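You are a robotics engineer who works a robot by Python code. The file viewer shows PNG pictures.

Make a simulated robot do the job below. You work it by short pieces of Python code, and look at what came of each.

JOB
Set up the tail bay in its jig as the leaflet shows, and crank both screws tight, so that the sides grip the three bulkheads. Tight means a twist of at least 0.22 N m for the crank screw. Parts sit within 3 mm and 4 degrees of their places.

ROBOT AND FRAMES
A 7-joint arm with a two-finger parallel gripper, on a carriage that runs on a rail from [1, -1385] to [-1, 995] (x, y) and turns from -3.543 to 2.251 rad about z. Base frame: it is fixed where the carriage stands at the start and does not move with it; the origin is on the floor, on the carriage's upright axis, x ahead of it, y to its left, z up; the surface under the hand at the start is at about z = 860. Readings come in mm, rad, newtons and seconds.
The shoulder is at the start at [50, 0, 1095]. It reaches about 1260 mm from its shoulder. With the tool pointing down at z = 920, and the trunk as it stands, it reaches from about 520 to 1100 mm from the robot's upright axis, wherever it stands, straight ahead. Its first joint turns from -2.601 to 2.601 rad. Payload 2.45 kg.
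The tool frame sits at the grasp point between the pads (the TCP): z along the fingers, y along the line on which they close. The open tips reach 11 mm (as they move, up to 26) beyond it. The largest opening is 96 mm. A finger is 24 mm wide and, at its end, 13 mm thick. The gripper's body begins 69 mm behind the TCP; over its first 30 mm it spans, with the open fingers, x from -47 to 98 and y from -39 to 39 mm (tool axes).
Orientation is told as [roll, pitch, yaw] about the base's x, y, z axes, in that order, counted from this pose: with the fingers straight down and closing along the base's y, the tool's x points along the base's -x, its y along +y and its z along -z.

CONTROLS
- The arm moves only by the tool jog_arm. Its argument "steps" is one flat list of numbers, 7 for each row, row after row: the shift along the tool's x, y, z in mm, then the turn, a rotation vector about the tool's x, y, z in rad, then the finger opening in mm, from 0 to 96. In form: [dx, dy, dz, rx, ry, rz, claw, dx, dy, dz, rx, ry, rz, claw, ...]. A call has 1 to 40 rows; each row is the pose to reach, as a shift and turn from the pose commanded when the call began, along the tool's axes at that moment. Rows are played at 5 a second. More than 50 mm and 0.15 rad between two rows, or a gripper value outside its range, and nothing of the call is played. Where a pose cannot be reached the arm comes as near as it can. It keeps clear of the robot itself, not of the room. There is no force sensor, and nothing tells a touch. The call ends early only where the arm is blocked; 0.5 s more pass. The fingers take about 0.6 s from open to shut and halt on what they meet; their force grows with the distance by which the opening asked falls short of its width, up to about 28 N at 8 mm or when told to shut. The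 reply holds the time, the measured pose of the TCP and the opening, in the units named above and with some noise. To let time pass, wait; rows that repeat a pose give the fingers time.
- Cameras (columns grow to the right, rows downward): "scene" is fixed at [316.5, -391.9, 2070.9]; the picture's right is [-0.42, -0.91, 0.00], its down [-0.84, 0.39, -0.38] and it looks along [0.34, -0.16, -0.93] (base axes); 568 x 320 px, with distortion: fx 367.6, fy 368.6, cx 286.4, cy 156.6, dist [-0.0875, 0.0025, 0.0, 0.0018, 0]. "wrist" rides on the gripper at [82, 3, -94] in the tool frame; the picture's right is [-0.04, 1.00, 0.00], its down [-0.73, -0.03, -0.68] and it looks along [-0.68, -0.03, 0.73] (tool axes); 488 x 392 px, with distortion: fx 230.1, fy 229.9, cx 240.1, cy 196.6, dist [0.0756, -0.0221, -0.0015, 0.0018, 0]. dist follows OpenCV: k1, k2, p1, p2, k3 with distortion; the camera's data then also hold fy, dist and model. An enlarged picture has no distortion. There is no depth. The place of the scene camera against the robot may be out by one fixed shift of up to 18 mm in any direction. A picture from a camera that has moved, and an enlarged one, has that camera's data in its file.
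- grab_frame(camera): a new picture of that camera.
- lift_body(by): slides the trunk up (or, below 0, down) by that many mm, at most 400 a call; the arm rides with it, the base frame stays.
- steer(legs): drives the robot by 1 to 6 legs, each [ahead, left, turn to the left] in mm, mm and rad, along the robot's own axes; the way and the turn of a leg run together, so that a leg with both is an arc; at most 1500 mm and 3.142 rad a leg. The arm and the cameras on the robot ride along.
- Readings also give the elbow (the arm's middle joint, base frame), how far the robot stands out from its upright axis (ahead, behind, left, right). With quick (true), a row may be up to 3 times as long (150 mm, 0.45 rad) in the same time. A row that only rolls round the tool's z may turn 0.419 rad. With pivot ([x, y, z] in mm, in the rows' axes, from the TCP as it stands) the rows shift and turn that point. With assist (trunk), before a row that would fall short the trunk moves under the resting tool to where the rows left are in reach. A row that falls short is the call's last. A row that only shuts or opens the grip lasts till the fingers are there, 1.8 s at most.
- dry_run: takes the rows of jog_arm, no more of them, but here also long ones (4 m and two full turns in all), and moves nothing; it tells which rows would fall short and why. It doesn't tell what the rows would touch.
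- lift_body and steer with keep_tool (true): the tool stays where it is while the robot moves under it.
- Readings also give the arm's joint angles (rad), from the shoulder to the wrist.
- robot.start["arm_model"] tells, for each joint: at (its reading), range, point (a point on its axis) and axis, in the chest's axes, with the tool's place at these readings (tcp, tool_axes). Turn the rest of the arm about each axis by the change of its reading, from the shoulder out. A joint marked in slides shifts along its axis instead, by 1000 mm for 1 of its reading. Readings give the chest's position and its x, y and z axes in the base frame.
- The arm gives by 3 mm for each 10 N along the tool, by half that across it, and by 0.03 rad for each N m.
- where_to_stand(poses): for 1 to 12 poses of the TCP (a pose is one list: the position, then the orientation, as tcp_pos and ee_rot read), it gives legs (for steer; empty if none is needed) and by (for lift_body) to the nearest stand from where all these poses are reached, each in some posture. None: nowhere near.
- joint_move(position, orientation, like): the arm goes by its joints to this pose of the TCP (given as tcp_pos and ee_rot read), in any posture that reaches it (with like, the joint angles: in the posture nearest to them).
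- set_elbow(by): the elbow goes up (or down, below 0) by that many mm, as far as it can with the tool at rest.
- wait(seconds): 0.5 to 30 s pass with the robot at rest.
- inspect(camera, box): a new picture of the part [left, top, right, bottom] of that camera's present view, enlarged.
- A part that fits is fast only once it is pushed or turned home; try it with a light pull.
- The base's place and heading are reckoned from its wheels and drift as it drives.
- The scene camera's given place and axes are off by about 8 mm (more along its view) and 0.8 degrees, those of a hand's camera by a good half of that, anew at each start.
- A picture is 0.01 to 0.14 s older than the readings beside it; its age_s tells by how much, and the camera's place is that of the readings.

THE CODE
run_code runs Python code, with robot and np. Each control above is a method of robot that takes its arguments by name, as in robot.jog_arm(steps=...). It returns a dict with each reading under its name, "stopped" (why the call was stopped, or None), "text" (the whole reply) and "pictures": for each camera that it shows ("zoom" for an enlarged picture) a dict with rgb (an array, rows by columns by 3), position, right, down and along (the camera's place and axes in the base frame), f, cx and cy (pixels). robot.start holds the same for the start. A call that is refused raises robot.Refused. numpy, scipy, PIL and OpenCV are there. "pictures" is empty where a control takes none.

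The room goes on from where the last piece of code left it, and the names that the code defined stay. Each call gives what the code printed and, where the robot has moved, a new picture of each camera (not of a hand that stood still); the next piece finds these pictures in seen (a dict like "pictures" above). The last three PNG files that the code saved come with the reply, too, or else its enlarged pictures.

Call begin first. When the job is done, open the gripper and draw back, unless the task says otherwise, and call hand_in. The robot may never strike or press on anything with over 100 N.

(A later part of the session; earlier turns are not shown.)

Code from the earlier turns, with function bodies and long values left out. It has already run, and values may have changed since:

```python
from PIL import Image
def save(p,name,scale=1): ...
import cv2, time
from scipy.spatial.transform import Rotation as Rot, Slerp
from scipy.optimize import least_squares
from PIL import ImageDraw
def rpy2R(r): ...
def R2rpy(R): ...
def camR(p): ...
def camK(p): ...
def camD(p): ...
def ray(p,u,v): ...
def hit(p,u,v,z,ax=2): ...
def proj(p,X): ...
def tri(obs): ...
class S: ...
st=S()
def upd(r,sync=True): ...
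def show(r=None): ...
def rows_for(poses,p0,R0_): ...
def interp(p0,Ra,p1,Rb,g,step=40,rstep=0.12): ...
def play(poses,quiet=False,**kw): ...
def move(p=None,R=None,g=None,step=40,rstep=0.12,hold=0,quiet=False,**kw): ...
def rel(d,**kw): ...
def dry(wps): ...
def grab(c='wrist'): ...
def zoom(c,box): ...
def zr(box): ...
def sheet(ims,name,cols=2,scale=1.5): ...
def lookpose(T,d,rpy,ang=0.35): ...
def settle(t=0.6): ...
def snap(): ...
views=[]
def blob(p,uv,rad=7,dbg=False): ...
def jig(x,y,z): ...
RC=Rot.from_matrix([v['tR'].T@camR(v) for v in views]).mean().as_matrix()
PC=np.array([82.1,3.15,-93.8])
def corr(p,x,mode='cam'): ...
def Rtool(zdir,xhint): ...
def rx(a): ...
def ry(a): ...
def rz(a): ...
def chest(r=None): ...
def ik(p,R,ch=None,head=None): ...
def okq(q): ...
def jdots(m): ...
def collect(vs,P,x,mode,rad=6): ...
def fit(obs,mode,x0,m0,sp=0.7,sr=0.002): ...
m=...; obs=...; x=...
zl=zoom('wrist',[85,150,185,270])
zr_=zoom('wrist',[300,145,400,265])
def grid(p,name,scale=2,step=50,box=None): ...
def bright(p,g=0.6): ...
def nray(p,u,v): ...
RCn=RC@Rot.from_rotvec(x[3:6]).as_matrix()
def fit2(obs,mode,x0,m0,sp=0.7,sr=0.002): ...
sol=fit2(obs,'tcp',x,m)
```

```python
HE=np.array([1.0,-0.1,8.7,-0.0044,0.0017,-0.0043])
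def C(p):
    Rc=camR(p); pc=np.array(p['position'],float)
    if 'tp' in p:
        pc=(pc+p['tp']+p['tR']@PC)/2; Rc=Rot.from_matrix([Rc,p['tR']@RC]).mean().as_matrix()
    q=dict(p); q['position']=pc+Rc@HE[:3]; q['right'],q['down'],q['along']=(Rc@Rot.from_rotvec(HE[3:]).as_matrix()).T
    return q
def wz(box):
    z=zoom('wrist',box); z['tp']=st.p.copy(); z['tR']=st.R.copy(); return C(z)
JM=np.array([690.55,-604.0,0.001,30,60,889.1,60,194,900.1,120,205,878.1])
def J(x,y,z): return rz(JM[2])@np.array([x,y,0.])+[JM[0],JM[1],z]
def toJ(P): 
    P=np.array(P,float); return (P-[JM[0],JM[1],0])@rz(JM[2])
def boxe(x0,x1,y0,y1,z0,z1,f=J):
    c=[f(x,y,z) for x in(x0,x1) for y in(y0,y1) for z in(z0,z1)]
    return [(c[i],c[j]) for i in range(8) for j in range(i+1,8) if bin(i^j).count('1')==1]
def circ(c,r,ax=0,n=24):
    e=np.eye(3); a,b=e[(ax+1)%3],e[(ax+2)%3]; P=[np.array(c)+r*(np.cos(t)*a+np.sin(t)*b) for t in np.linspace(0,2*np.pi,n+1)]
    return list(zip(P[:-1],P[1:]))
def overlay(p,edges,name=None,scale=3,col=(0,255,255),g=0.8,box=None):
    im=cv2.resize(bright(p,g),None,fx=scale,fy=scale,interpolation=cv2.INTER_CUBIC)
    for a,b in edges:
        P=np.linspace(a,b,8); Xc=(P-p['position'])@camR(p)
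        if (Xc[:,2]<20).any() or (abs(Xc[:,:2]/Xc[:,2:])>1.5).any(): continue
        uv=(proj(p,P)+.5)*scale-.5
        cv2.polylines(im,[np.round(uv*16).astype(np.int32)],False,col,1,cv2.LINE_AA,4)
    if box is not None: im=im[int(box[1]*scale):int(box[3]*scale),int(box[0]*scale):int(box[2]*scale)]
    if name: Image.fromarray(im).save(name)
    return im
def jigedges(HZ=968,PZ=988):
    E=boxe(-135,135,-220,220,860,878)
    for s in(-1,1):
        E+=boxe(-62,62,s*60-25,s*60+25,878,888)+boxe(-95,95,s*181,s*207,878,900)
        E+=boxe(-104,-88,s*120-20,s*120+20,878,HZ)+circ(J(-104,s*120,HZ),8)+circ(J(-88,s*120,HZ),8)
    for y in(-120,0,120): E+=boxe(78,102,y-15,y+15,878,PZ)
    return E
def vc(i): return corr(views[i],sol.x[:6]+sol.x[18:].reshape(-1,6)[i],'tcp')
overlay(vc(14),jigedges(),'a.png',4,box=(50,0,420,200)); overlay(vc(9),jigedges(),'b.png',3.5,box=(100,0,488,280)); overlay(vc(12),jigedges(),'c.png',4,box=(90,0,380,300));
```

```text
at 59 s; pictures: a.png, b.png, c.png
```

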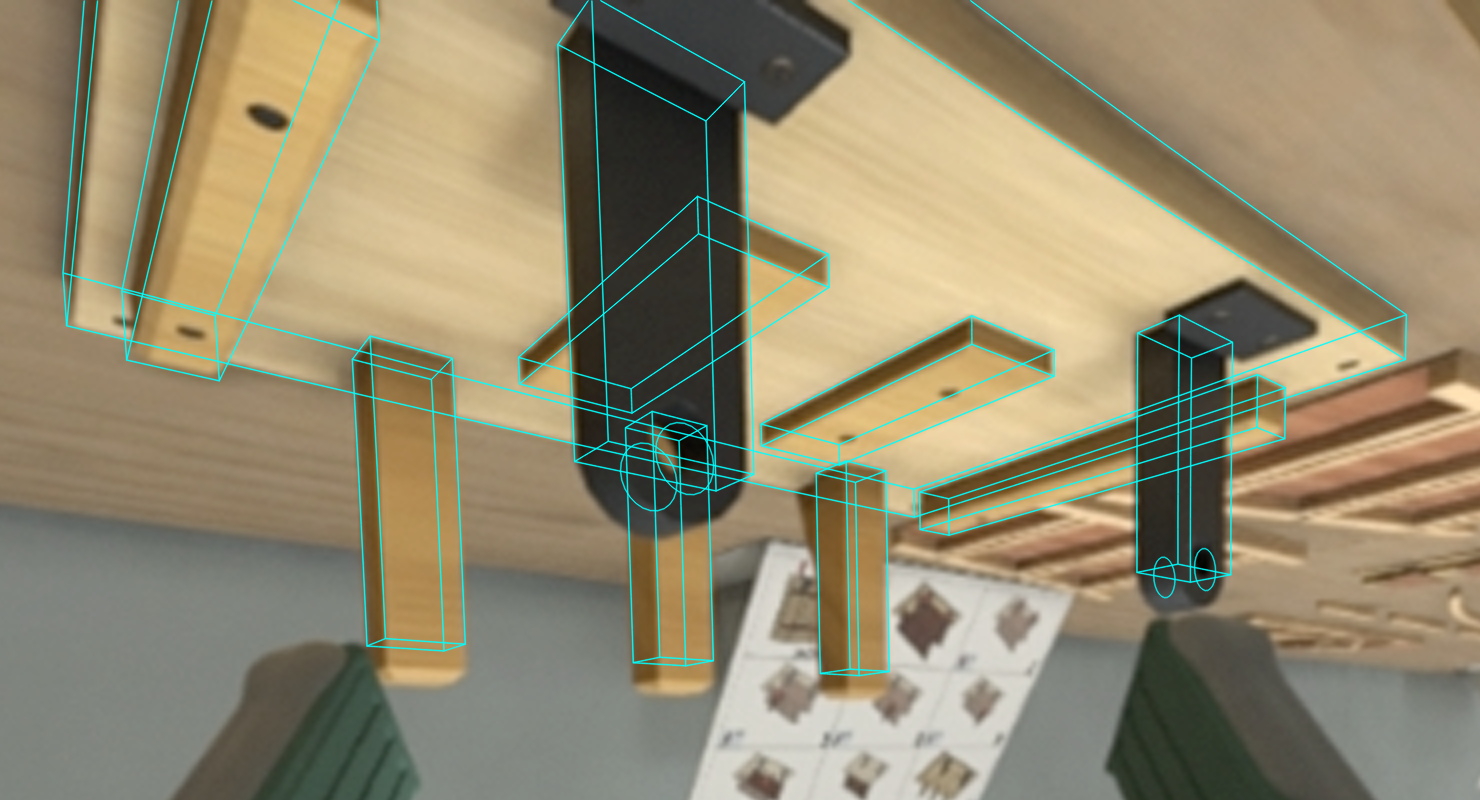

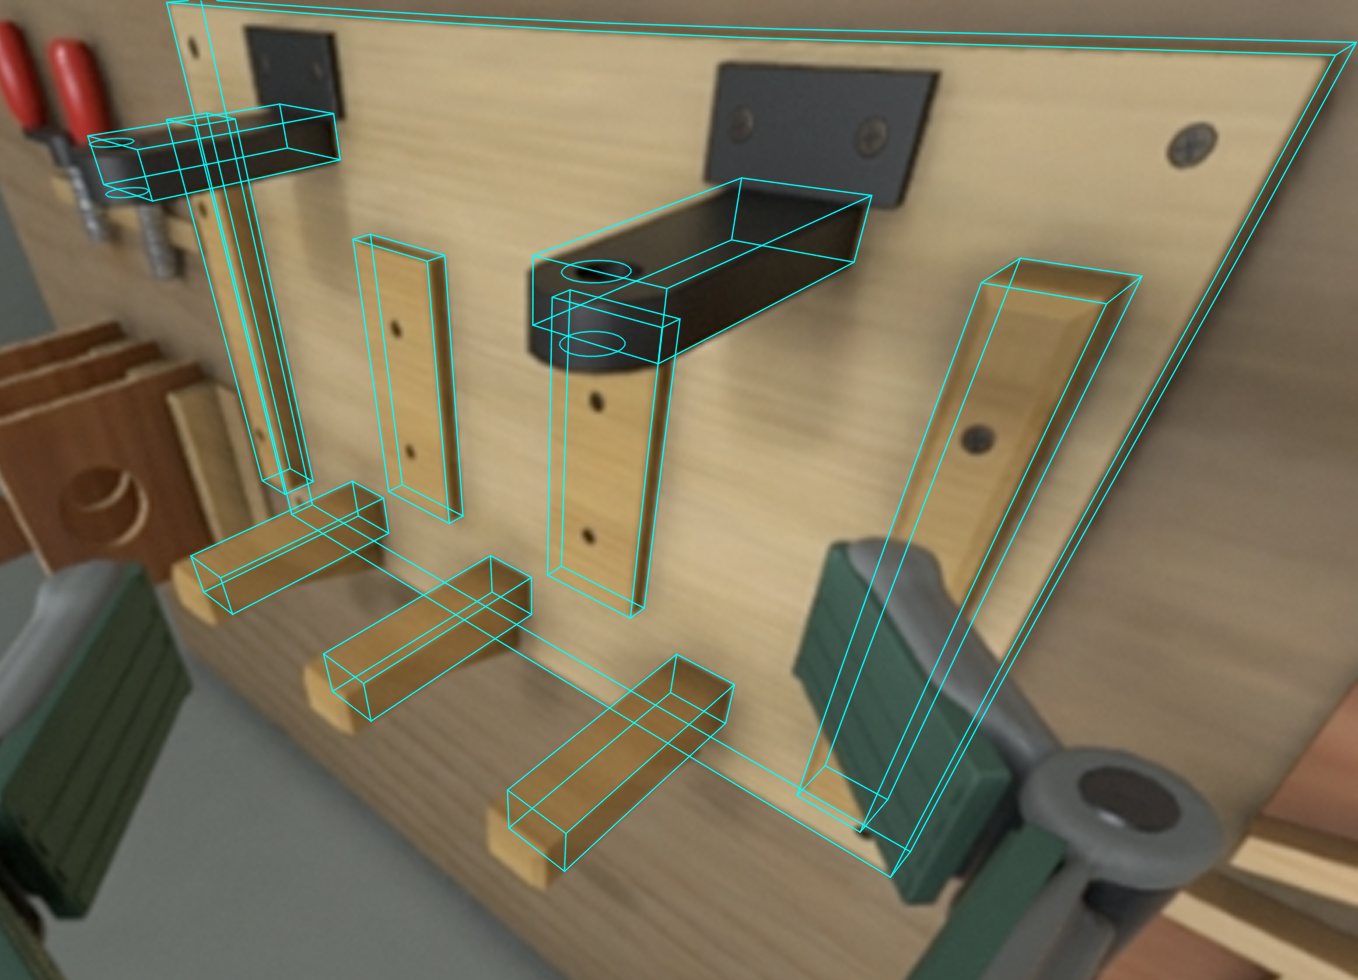

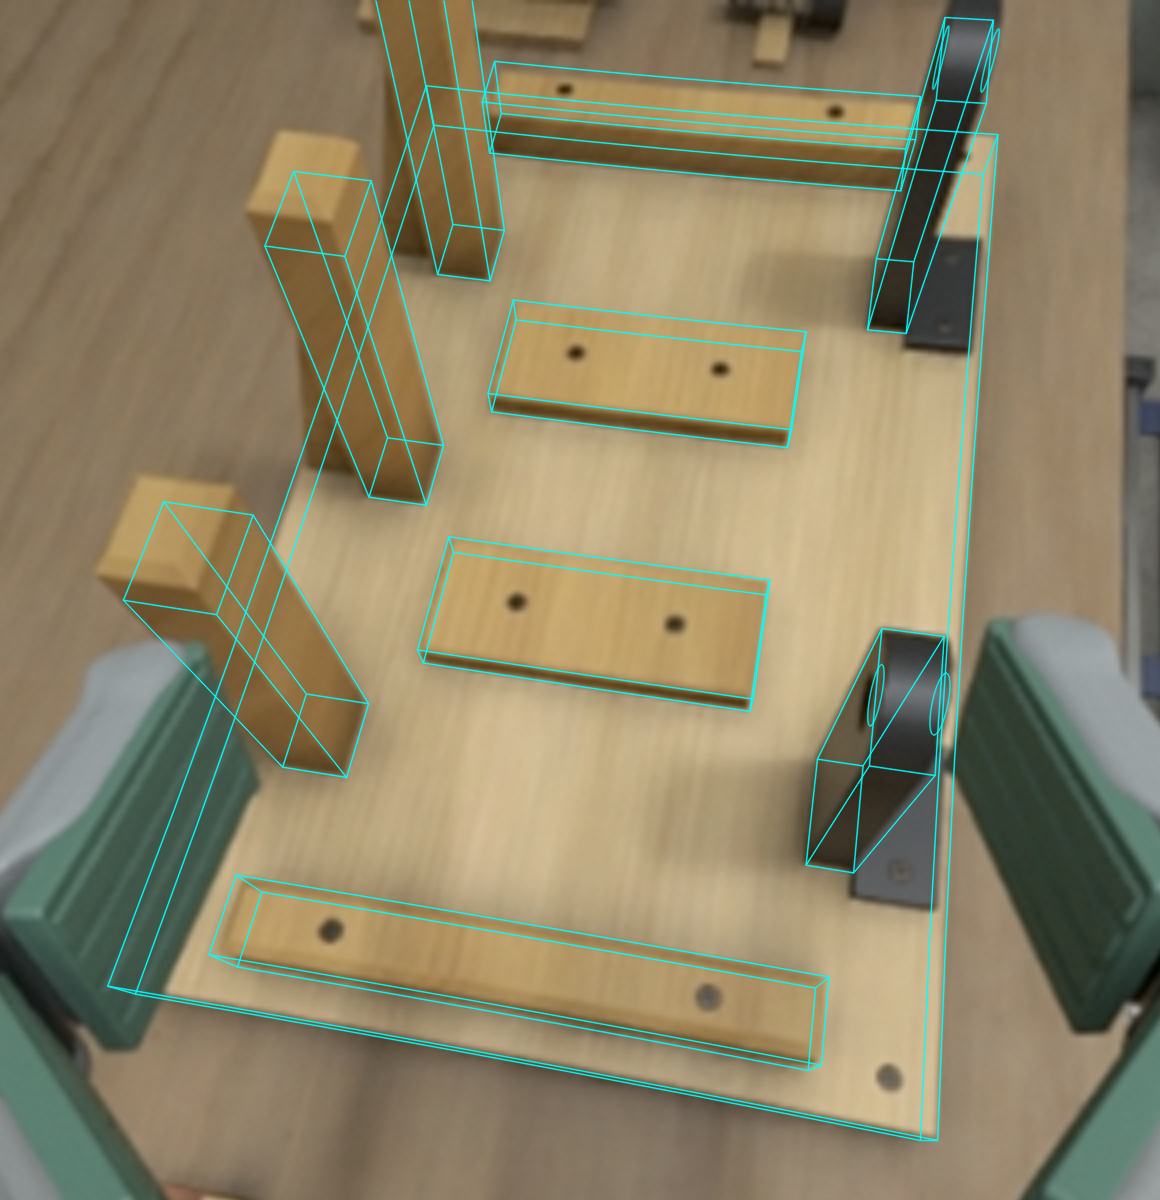

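```python
move([600,-620,1130],[0,0,0])
sv=[]
for p,rpy in (([600,-150,1100],[0,0,0]),([790,-150,1080],[0,0,0]),([720,-130,1060],[0,0,1.57]),([720,-170,1060],[0,0,-1.57])):
    print(ik(p,rpy2R(rpy))[0])
    if rpy[2]<-1: move([720,-150,1080],[0,0,0],quiet=True)
    r=move(p,rpy)
    if r['stopped']: break
    sv.append(C(snap()))
sheet(sv,'a.png',2,1.5)
```

```text
t 61.4 p [600.4, -621.5, 1130.6] rot [-0.005, 0.0, -0.006] w 95.8 q [0.372, 1.974, 0.093, 0.091, -0.005, -1.974, -0.375] stop None err [ 0.4 -1.5  0.6] [-0.005  0.    -0.006]
[ -0.429   1.923 643.552  -0.     -1.923   0.426]
t 64.2 p [603.2, -148.6, 1098.7] rot [-0.007, -0.001, -0.003] w 95.8 q [-0.436, 1.918, 0.094, 0.093, -0.007, -1.922, 0.431] stop None err [ 3.2  1.4 -1.3] [-0.007 -0.001 -0.003]
[ -0.328   1.824 806.678  -0.     -1.824   0.325]
t 66.4 p [792.7, -148.4, 1079.7] rot [-0.001, 0.002, -0.003] w 95.8 q [-0.333, 1.822, 0.176, 0.175, -0.002, -1.826, 0.33] stop None err [ 2.7  1.6 -0.3] [-0.001  0.002 -0.003]
[ -0.386   1.818 744.806  -0.     -1.818  -1.187]
t 70.3 p [721.7, -130.0, 1058.0] rot [-0.005, 0.001, 1.572] w 95.8 q [-0.391, 1.815, 0.143, 0.141, -0.002, -1.81, -1.189] stop None err [ 1.7  0.  -2. ] [-0.001 -0.005  0.002]
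[ -0.333   1.822 731.275  -0.     -1.822   1.9  ]
t 77.6 p [722.9, -170.6, 1059.4] rot [-0.002, 0.001, -1.571] w 95.8 q [-0.339, 1.82, 0.136, 0.136, 0.0, -1.822, 1.902] stop None err [ 2.9 -0.6 -0.6] [ 0.001  0.002 -0.001]
at 78 s; pictures: scene, wrist, a.png
```

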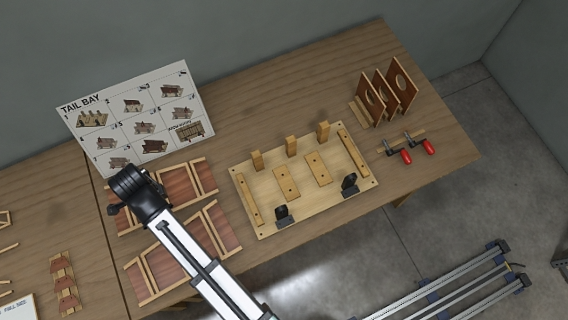

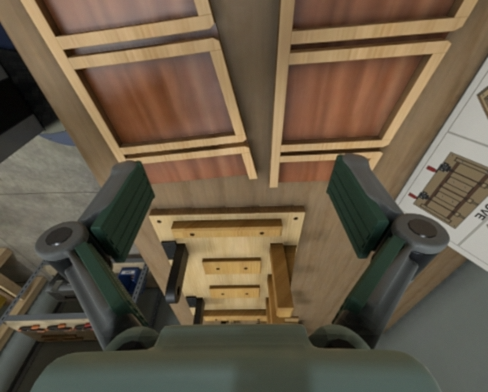

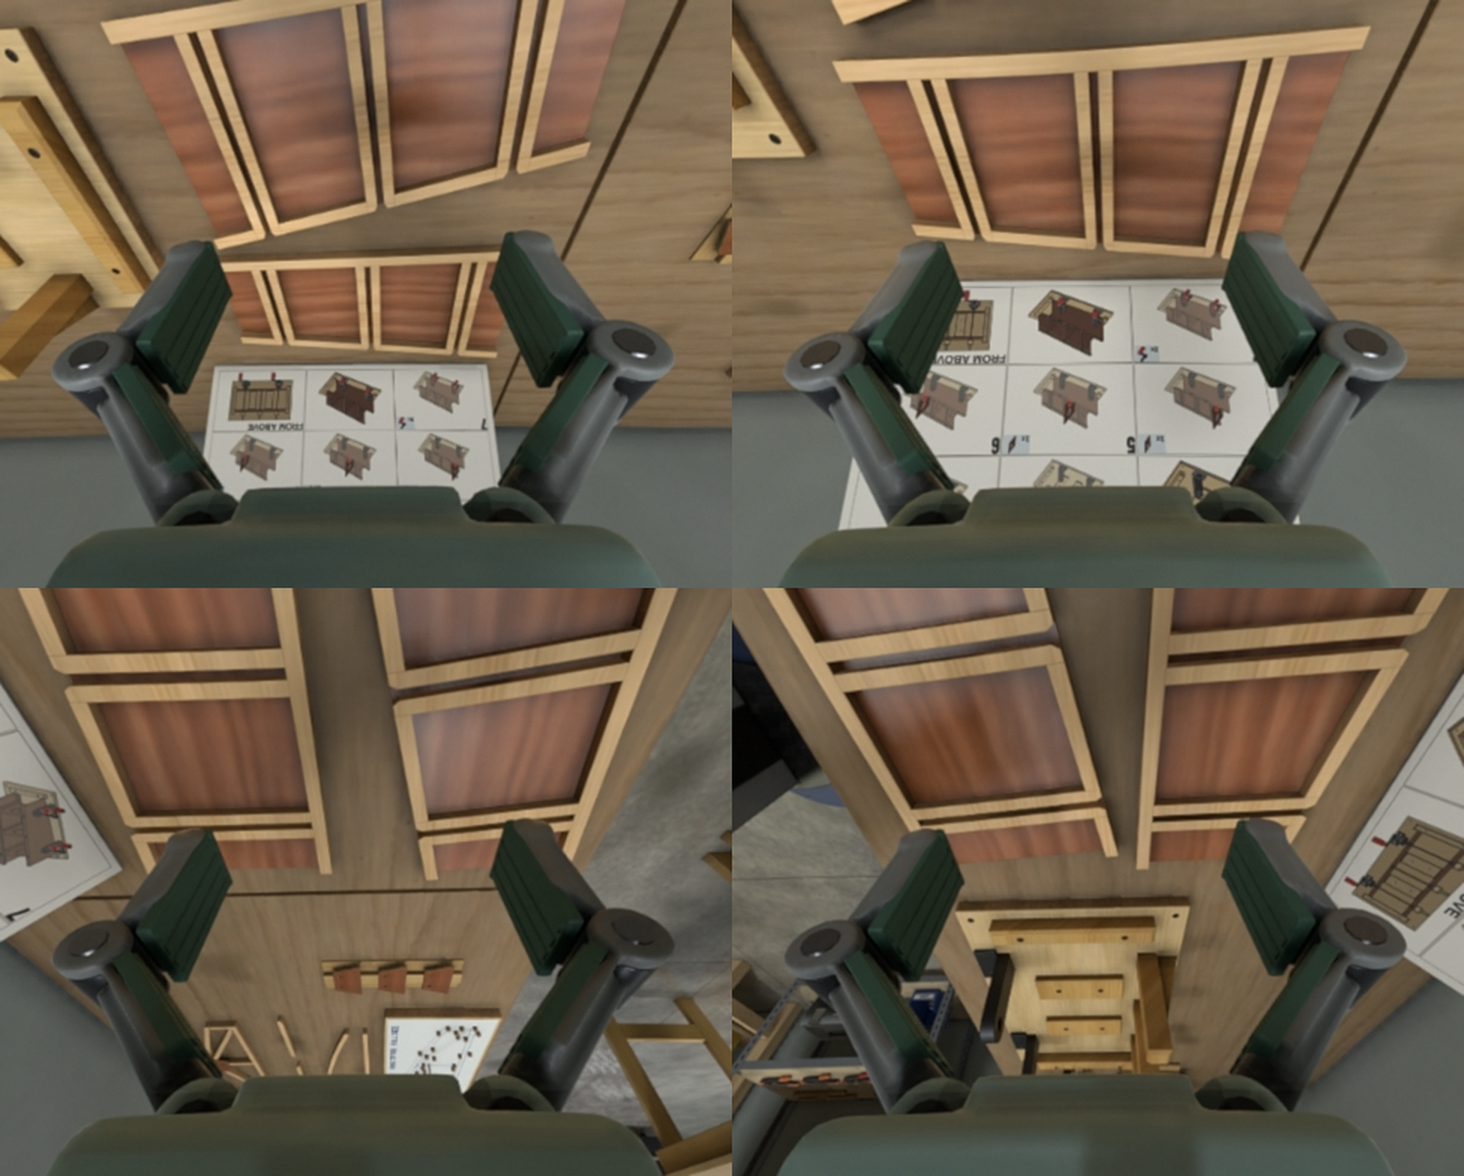

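```python
def ortho(p,O,U,V,ur,vr,sc=3,name=None,step=20,g=0.8,ret_raw=False):
    O,U,V=map(lambda a:np.array(a,float),(O,U,V))
    us=np.arange(ur[0],ur[1],1/sc); vs=np.arange(vr[0],vr[1],1/sc)
    P=O+us[None,:,None]*U+vs[:,None,None]*V
    Xc=(P-p['position'])@camR(p); xn=Xc[...,0]/Xc[...,2]; yn=Xc[...,1]/Xc[...,2]
    k1,k2,p1,p2,k3=camD(p); r2=xn*xn+yn*yn; f=1+k1*r2+k2*r2*r2
    xd=xn*f+2*p1*xn*yn+p2*(r2+2*xn*xn); yd=yn*f+p1*(r2+2*yn*yn)+2*p2*xn*yn
    K=camK(p); mu=xd*K[0,0]+K[0,2]; mv=yd*K[1,1]+K[1,2]; bad=(Xc[...,2]<5)|(r2>2.6); mu[bad]=-10
    im=cv2.remap(bright(p,g),mu.astype(np.float32),mv.astype(np.float32),cv2.INTER_CUBIC)
    if ret_raw: return im,us,vs
    I=Image.fromarray(im); d=ImageDraw.Draw(I)
    gu=np.arange(np.ceil(ur[0]/step)*step,ur[1],step); gv=np.arange(np.ceil(vr[0]/step)*step,vr[1],step)
    for u in gu:
        X=(u-ur[0])*sc; d.text((X-8,0),'%g'%u,fill=(255,255,0))
        for v in gv:
            Y=(v-vr[0])*sc; d.line([(X-2,Y),(X+2,Y)],fill=(0,255,255)); d.line([(X,Y-2),(X,Y+2)],fill=(0,255,255))
    for v in gv: d.text((0,(v-vr[0])*sc-5),'%g'%v,fill=(255,255,0))
    if name: I.save(name)
    return np.array(I)
def top(p,z,xr,yr,**k): return ortho(p,[0,0,z],[0,1,0],[1,0,0],yr,xr,**k)   # columns: y, rows: x
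top(sv[0],875,(500,940),(-360,70),name='a.png'); top(sv[1],875,(720,960),(-360,70),name='b.png')
sheet([top(sv[2],875,(500,960),(-200,70),sc=2.5),top(sv[3],875,(500,960),(-360,-90),sc=2.5)],'c.png',2,1)
```

```text
at 78 s; pictures: a.png, b.png, c.png
```

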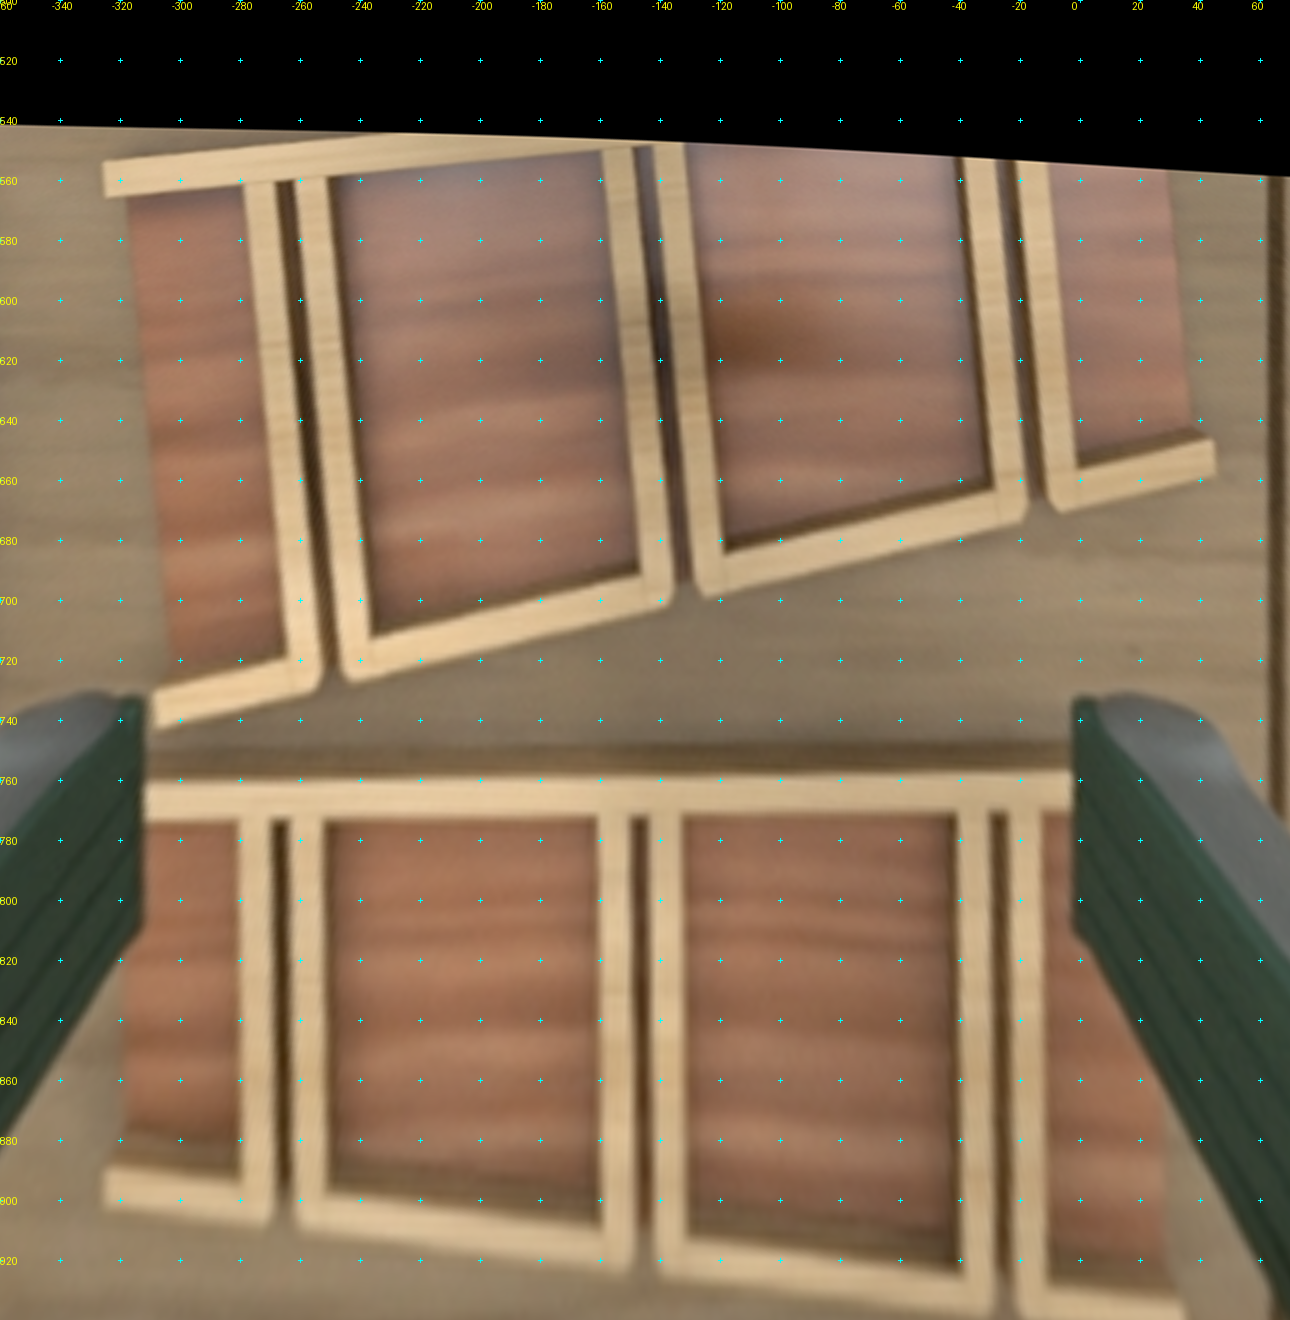

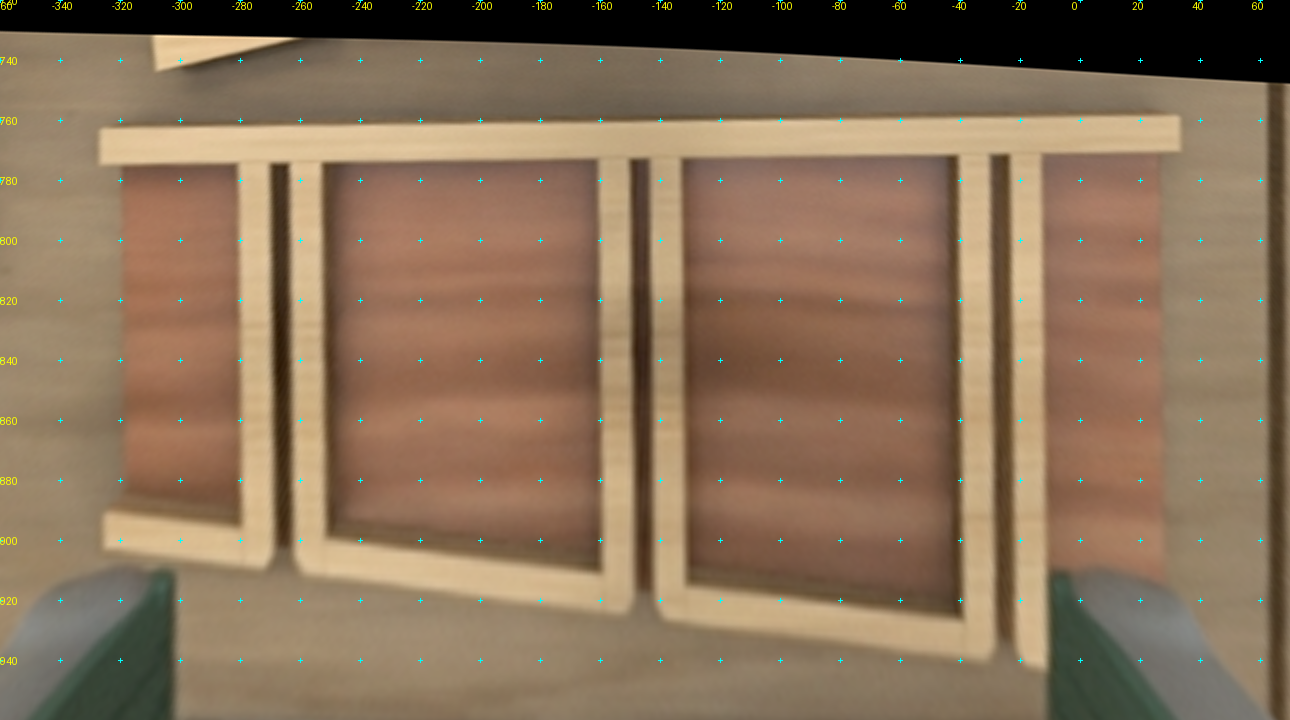

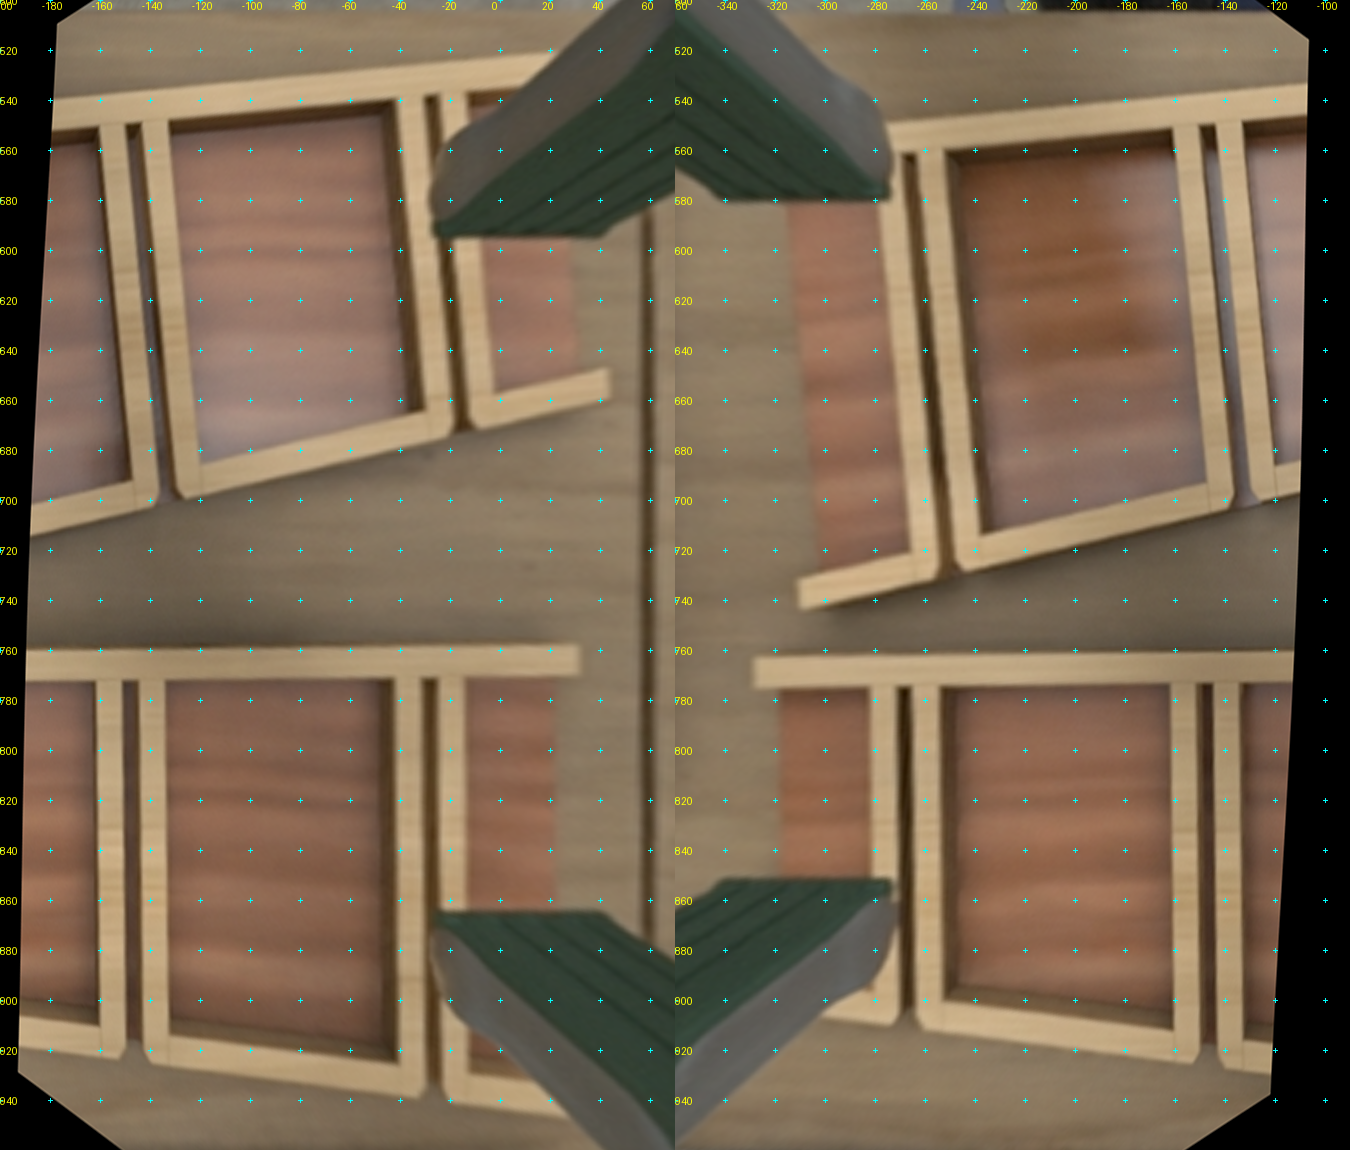

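```python
move([720,-150,1080],[0,0,0],quiet=True)
fz={}
for g in (60,44,27,15,0):
    move(g=g,hold=2,quiet=True); settle(0.5); fz[g]=(st.w,zoom('wrist',[150,105,330,250]))
    print(g,st.w)
sheet([grid(bright(fz[g][1]),None,1.5) for g in fz],'a.png',2,1)
grid(sv[0],'b.png',3,20,box=(110,200,380,340)); grid(sv[3],'c.png',2.5,20)
```

```text
60 60.1
44 44.0
27 27.0
15 15.1
0 0.0
at 90 s; pictures: scene, wrist, a.png, b.png, c.png
```

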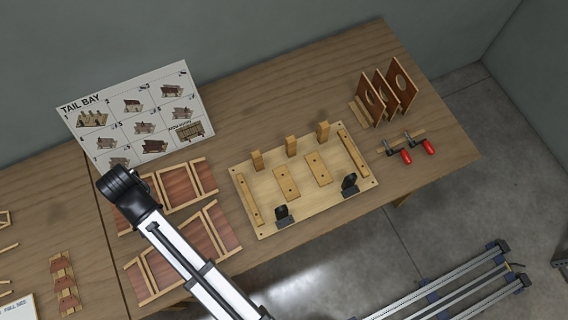

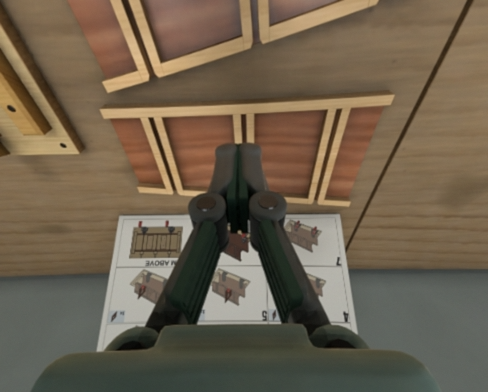

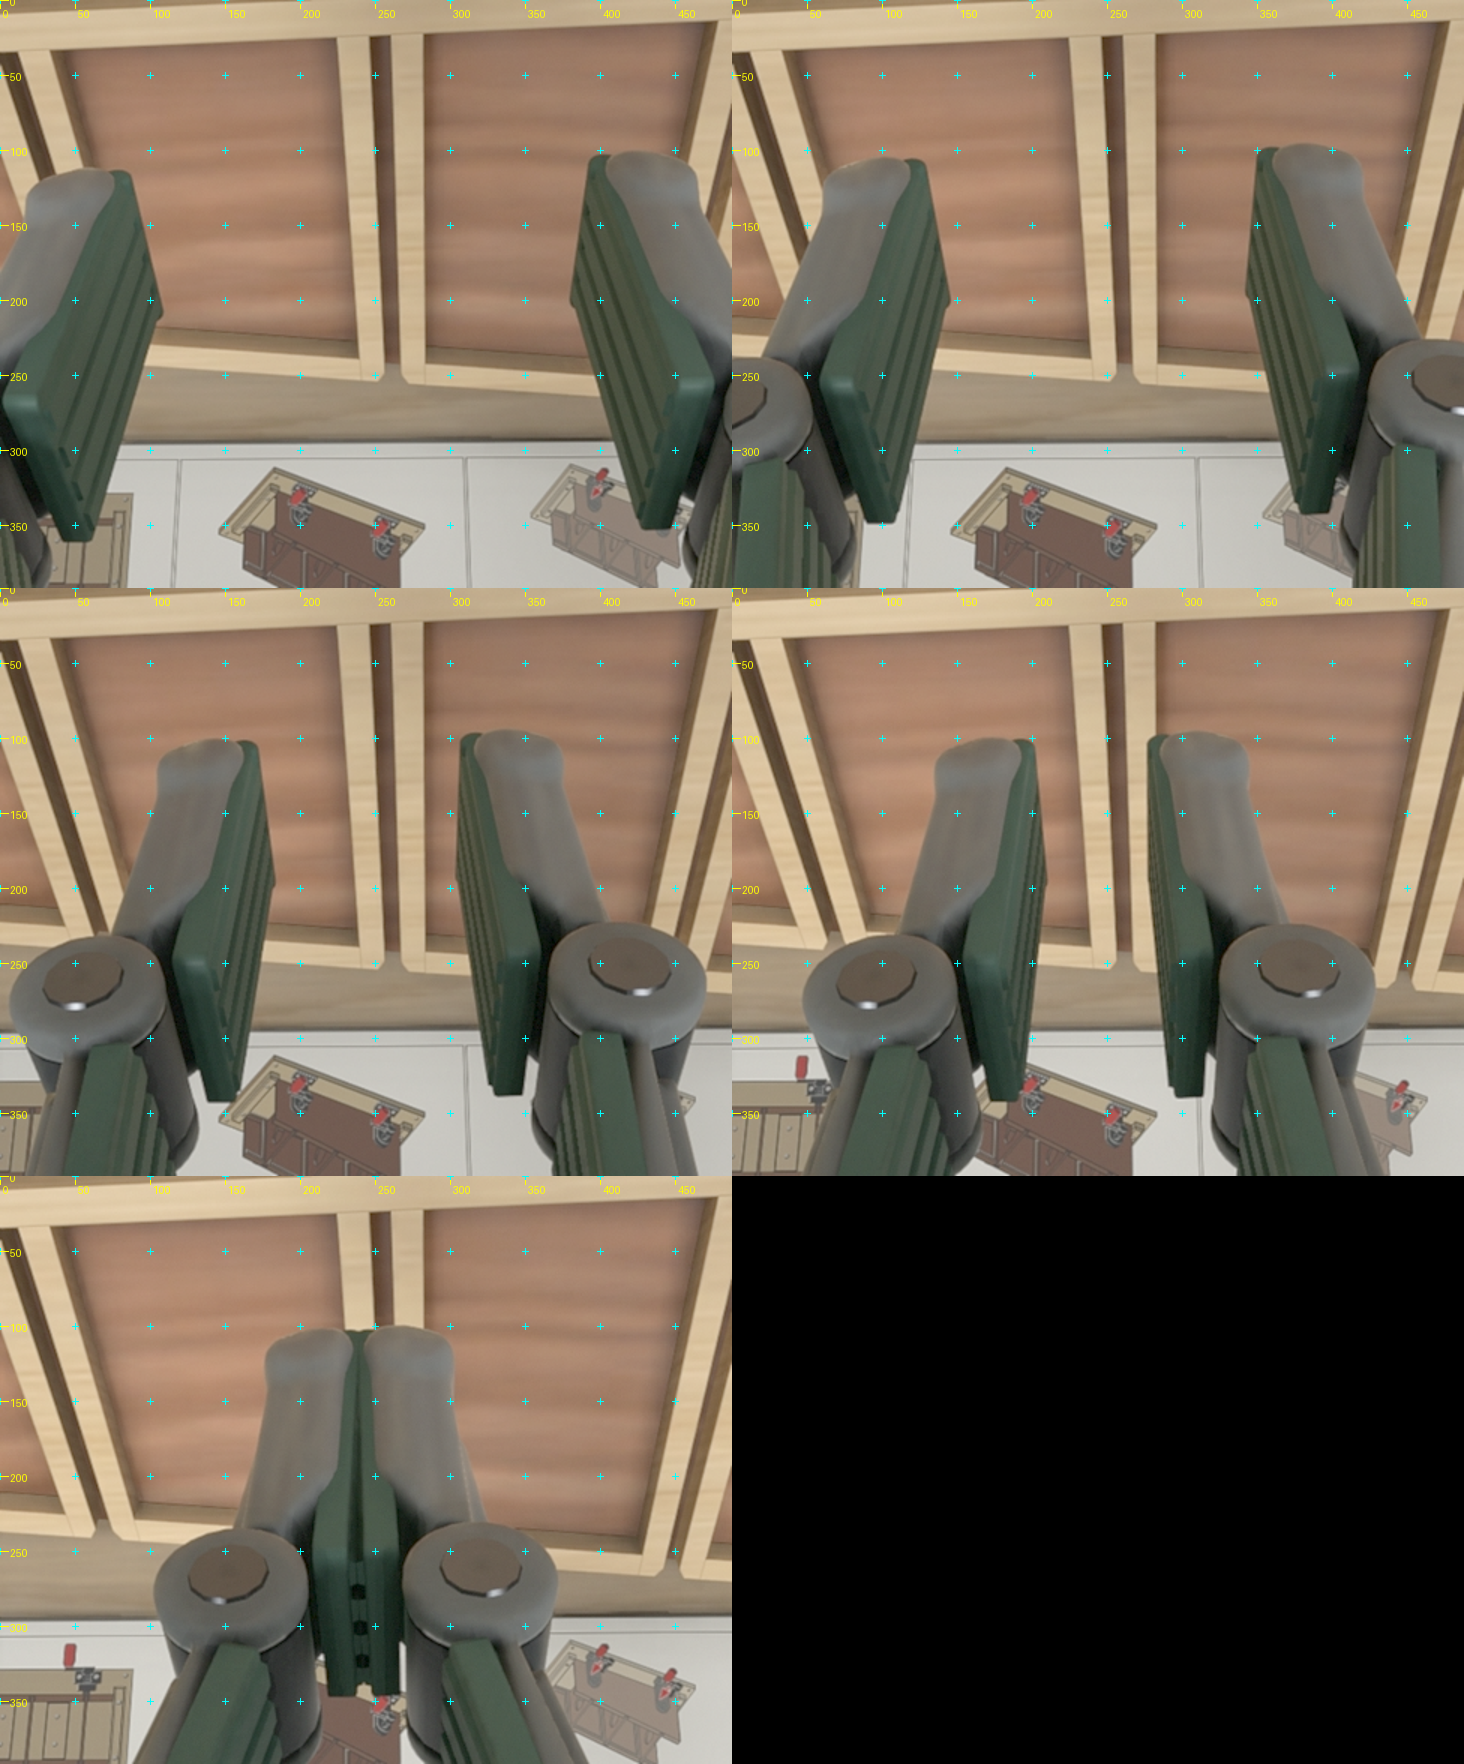

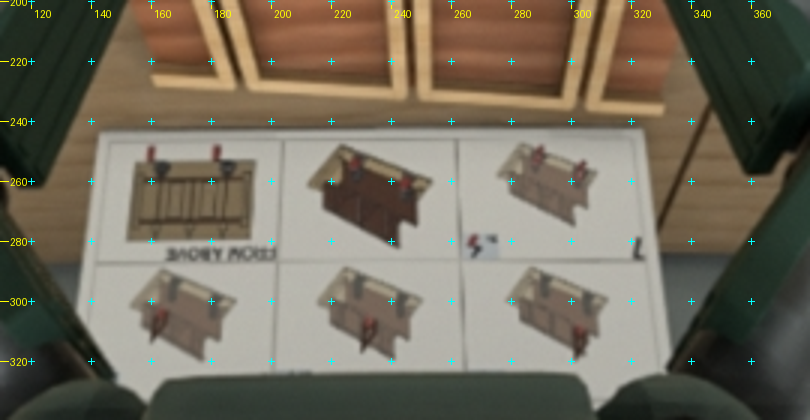

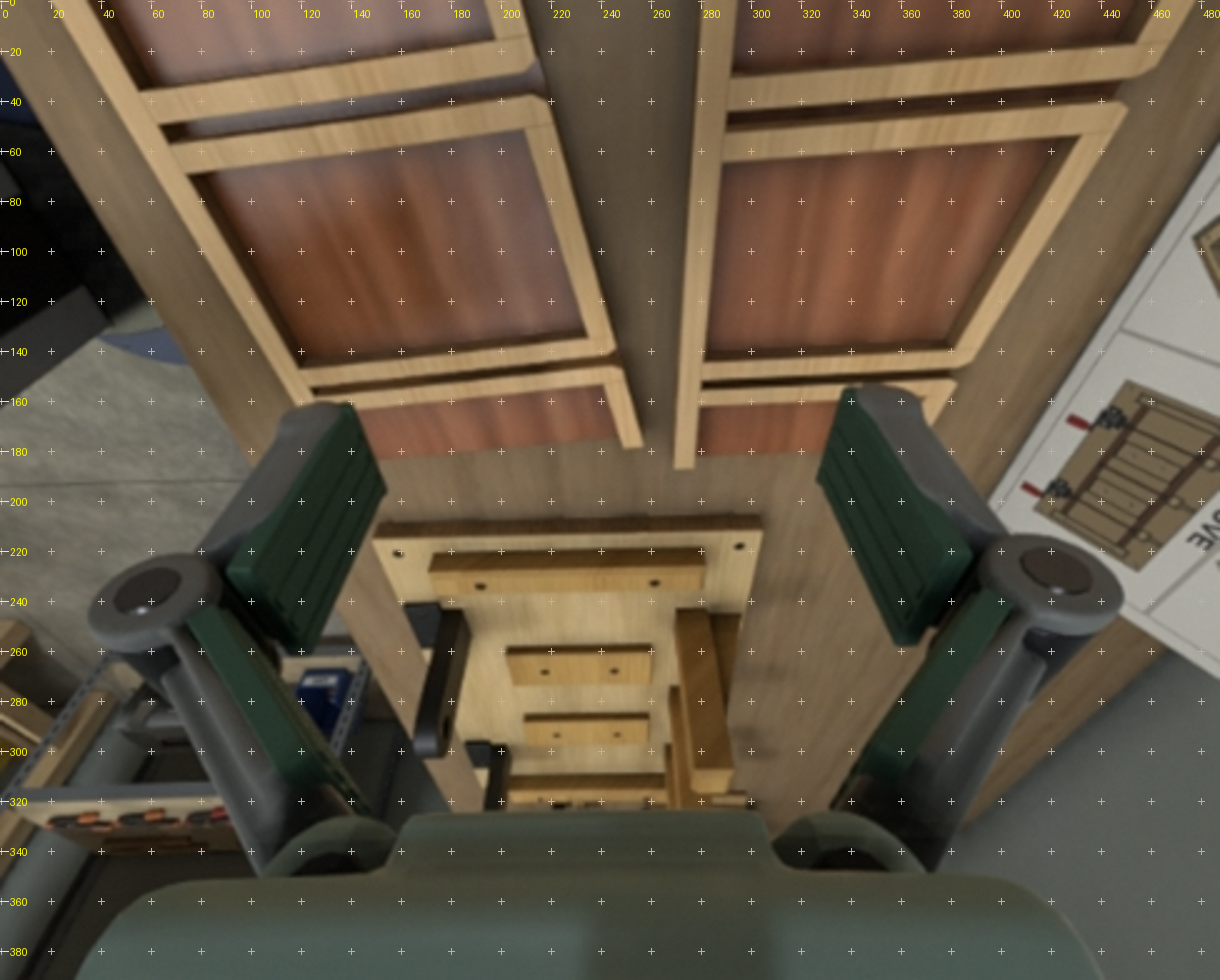

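```python
RCn=RC@Rot.from_rotvec(HE[3:]).as_matrix(); PCn=PC+RC@HE[:3]; print(PCn)
def toolhit(p,u,v,val,ax=0):
    d=RCn@nray(p,u,v); return PCn+d*(val-PCn[ax])/d[ax]
print(96,toolhit(zl,261,39,11.8),toolhit(zr_,205,35,11.8))
for g,a,b in ((60,(87,115),(393,105)),(44,(128,108),(351,100)),(27,(171,104),(307,98)),(15,(201,103),(277,100)),(0,(238,104),(238,104))):
    print(g,toolhit(fz[g][1],*a,11.8),toolhit(fz[g][1],*b,11.8))
print('table edge',[hit(sv[3],u,v,860) for u,v in((0,22),(50,104),(99,185),(180,325))])
wl=C(seen['wrist'])
print('leaflet corner',tri([(sv[0],142.5,244),(wl,119,216)]),tri([(sv[0],324,243),(wl,339,214)]))
print(tri([(sv[0],201,287),(wl,188,267)]))
```

```text
[ 76.232   3.918 -87.344]
96 [ 11.8   -47.671   8.982] [11.8   48.419  9.274]
60 [ 11.8   -29.737  21.143] [11.8   30.557 21.306]
44 [ 11.8   -21.877  23.333] [11.8  22.66 23.71]
27 [ 11.8   -13.325  24.364] [11.8  14.02 25.03]
15 [11.8   -7.279 24.384] [11.8    7.986 24.618]
0 [11.8    0.168 23.54 ] [11.8    0.168 23.54 ]
table edge [array([ 492.321, -123.664,  860.   ]), array([ 492.77 , -201.626,  860.   ]), array([ 491.968, -328.729,  860.   ]), array([ 490.19 , -954.957,  860.   ])]
leaflet corner (array([ 977.084, -394.487,  859.075]), [0.4342563310343284, 0.4342563310342022]) (array([987.364,  33.729, 858.71 ]), [0.6054892730566452, 0.6054892730568039])
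(array([1016.801, -251.187,  949.097]), [1.9036453650803935, 1.903645365080514])
at 90 s; pictures: none, as the robot has not moved
```

```python
move([680,-700,1130],[0,0,0],g=96)
r=robot.steer(legs=[[0,596,0]]); print(r['text']); upd(r)
def locjig(vs,P=None):
    # fit jig x,y,yaw,dz from corrected views
    def model(m): 
        k=JM.copy(); k[:3]=m[:3]; P=jdots(k); P[:,2]+=m[3]; return P
    m=np.r_[JM[:3],0.]
    for it,rad in enumerate((7,3)):
        ob=[]
        for v in vs:
            for j,X in enumerate(model(m)):
                uv=proj(v,X)[0]
                if not(8<uv[0]<480 and 8<uv[1]<384): continue
                q=blob(v,uv,rad)
                if q is not None and v['rgb'][int(uv[1])-8:int(uv[1])+9,int(uv[0])-8:int(uv[0])+9,0].mean()>80: ob.append((v,j,q))
        s=least_squares(lambda m:np.hstack([proj(v,model(m)[j])[0]-q for v,j,q in ob]),m,loss='soft_l1',f_scale=0.3,x_scale=[1,1,.003,1]); m=s.x
    print('jig',m.round(4).tolist(),'n',len(ob),'med',np.median(abs(s.fun)).round(2),'max',abs(s.fun).max().round(2))
    return m
move([680,-604,1110],[0,0,0]); a=C(snap()); locjig([a])
move([700,-570,1110],[0,0,-1.57]); b=C(snap()); locjig([b]); m=locjig([a,b])
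```

```text
t 93.1 p [681.5, -704.0, 1128.9] rot [0.006, -0.003, 0.0] w 96.3 q [0.442, 1.915, 0.141, 0.141, 0.007, -1.915, -0.449] stop None err [ 1.5 -4.  -1.1] [ 0.006 -0.003  0.   ]
t: 96.8
tcp_pos: [675.1, -120.2, 1129.5]
ee_rot: [0.002, -0.003, -0.011]
gripper_width: 96.3
joint angles: [0.44, 1.916, 0.141, 0.141, 0.003, -1.915, -0.449]
elbow: [589.7, -79.0, 1310.1]
trunk travel left (down, up): [-600.0, 110.0]
robot x, y, heading: [0.5, 190.8, -0.018]
stands out: [732.0, 267.0, 1017.0, 1787.0]
chest position: [0.6, 190.2, 1094.9]
chest axes: [[0.9998, -0.0192, -0.0001], [0.0192, 0.9998, 0.0001], [0.0001, -0.0001, 1.0]]
t 100.6 p [681.9, -604.0, 1111.0] rot [0.0, 0.003, -0.003] w 96.3 q [0.878, 1.796, 0.291, 0.29, -0.003, -1.794, -0.895] stop None err [1.9 0.  1. ] [ 0.     0.003 -0.003]
jig [690.4144, -604.7126, 0.0003, -0.6063] n 9 med 0.04 max 0.21
t 104.5 p [701.1, -571.5, 1108.7] rot [-0.007, 0.0, -1.568] w 96.3 q [0.841, 1.798, 0.284, 0.284, -0.003, -1.801, 0.709] stop None err [ 1.1 -1.5 -1.3] [-0.     0.007  0.002]
jig [690.3332, -604.5664, 0.0014, -1.8281] n 6 med 0.03 max 0.09
jig [690.4454, -604.5692, 0.0001, -0.896] n 15 med 0.12 max 0.44
at 105 s; pictures: scene, wrist
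```

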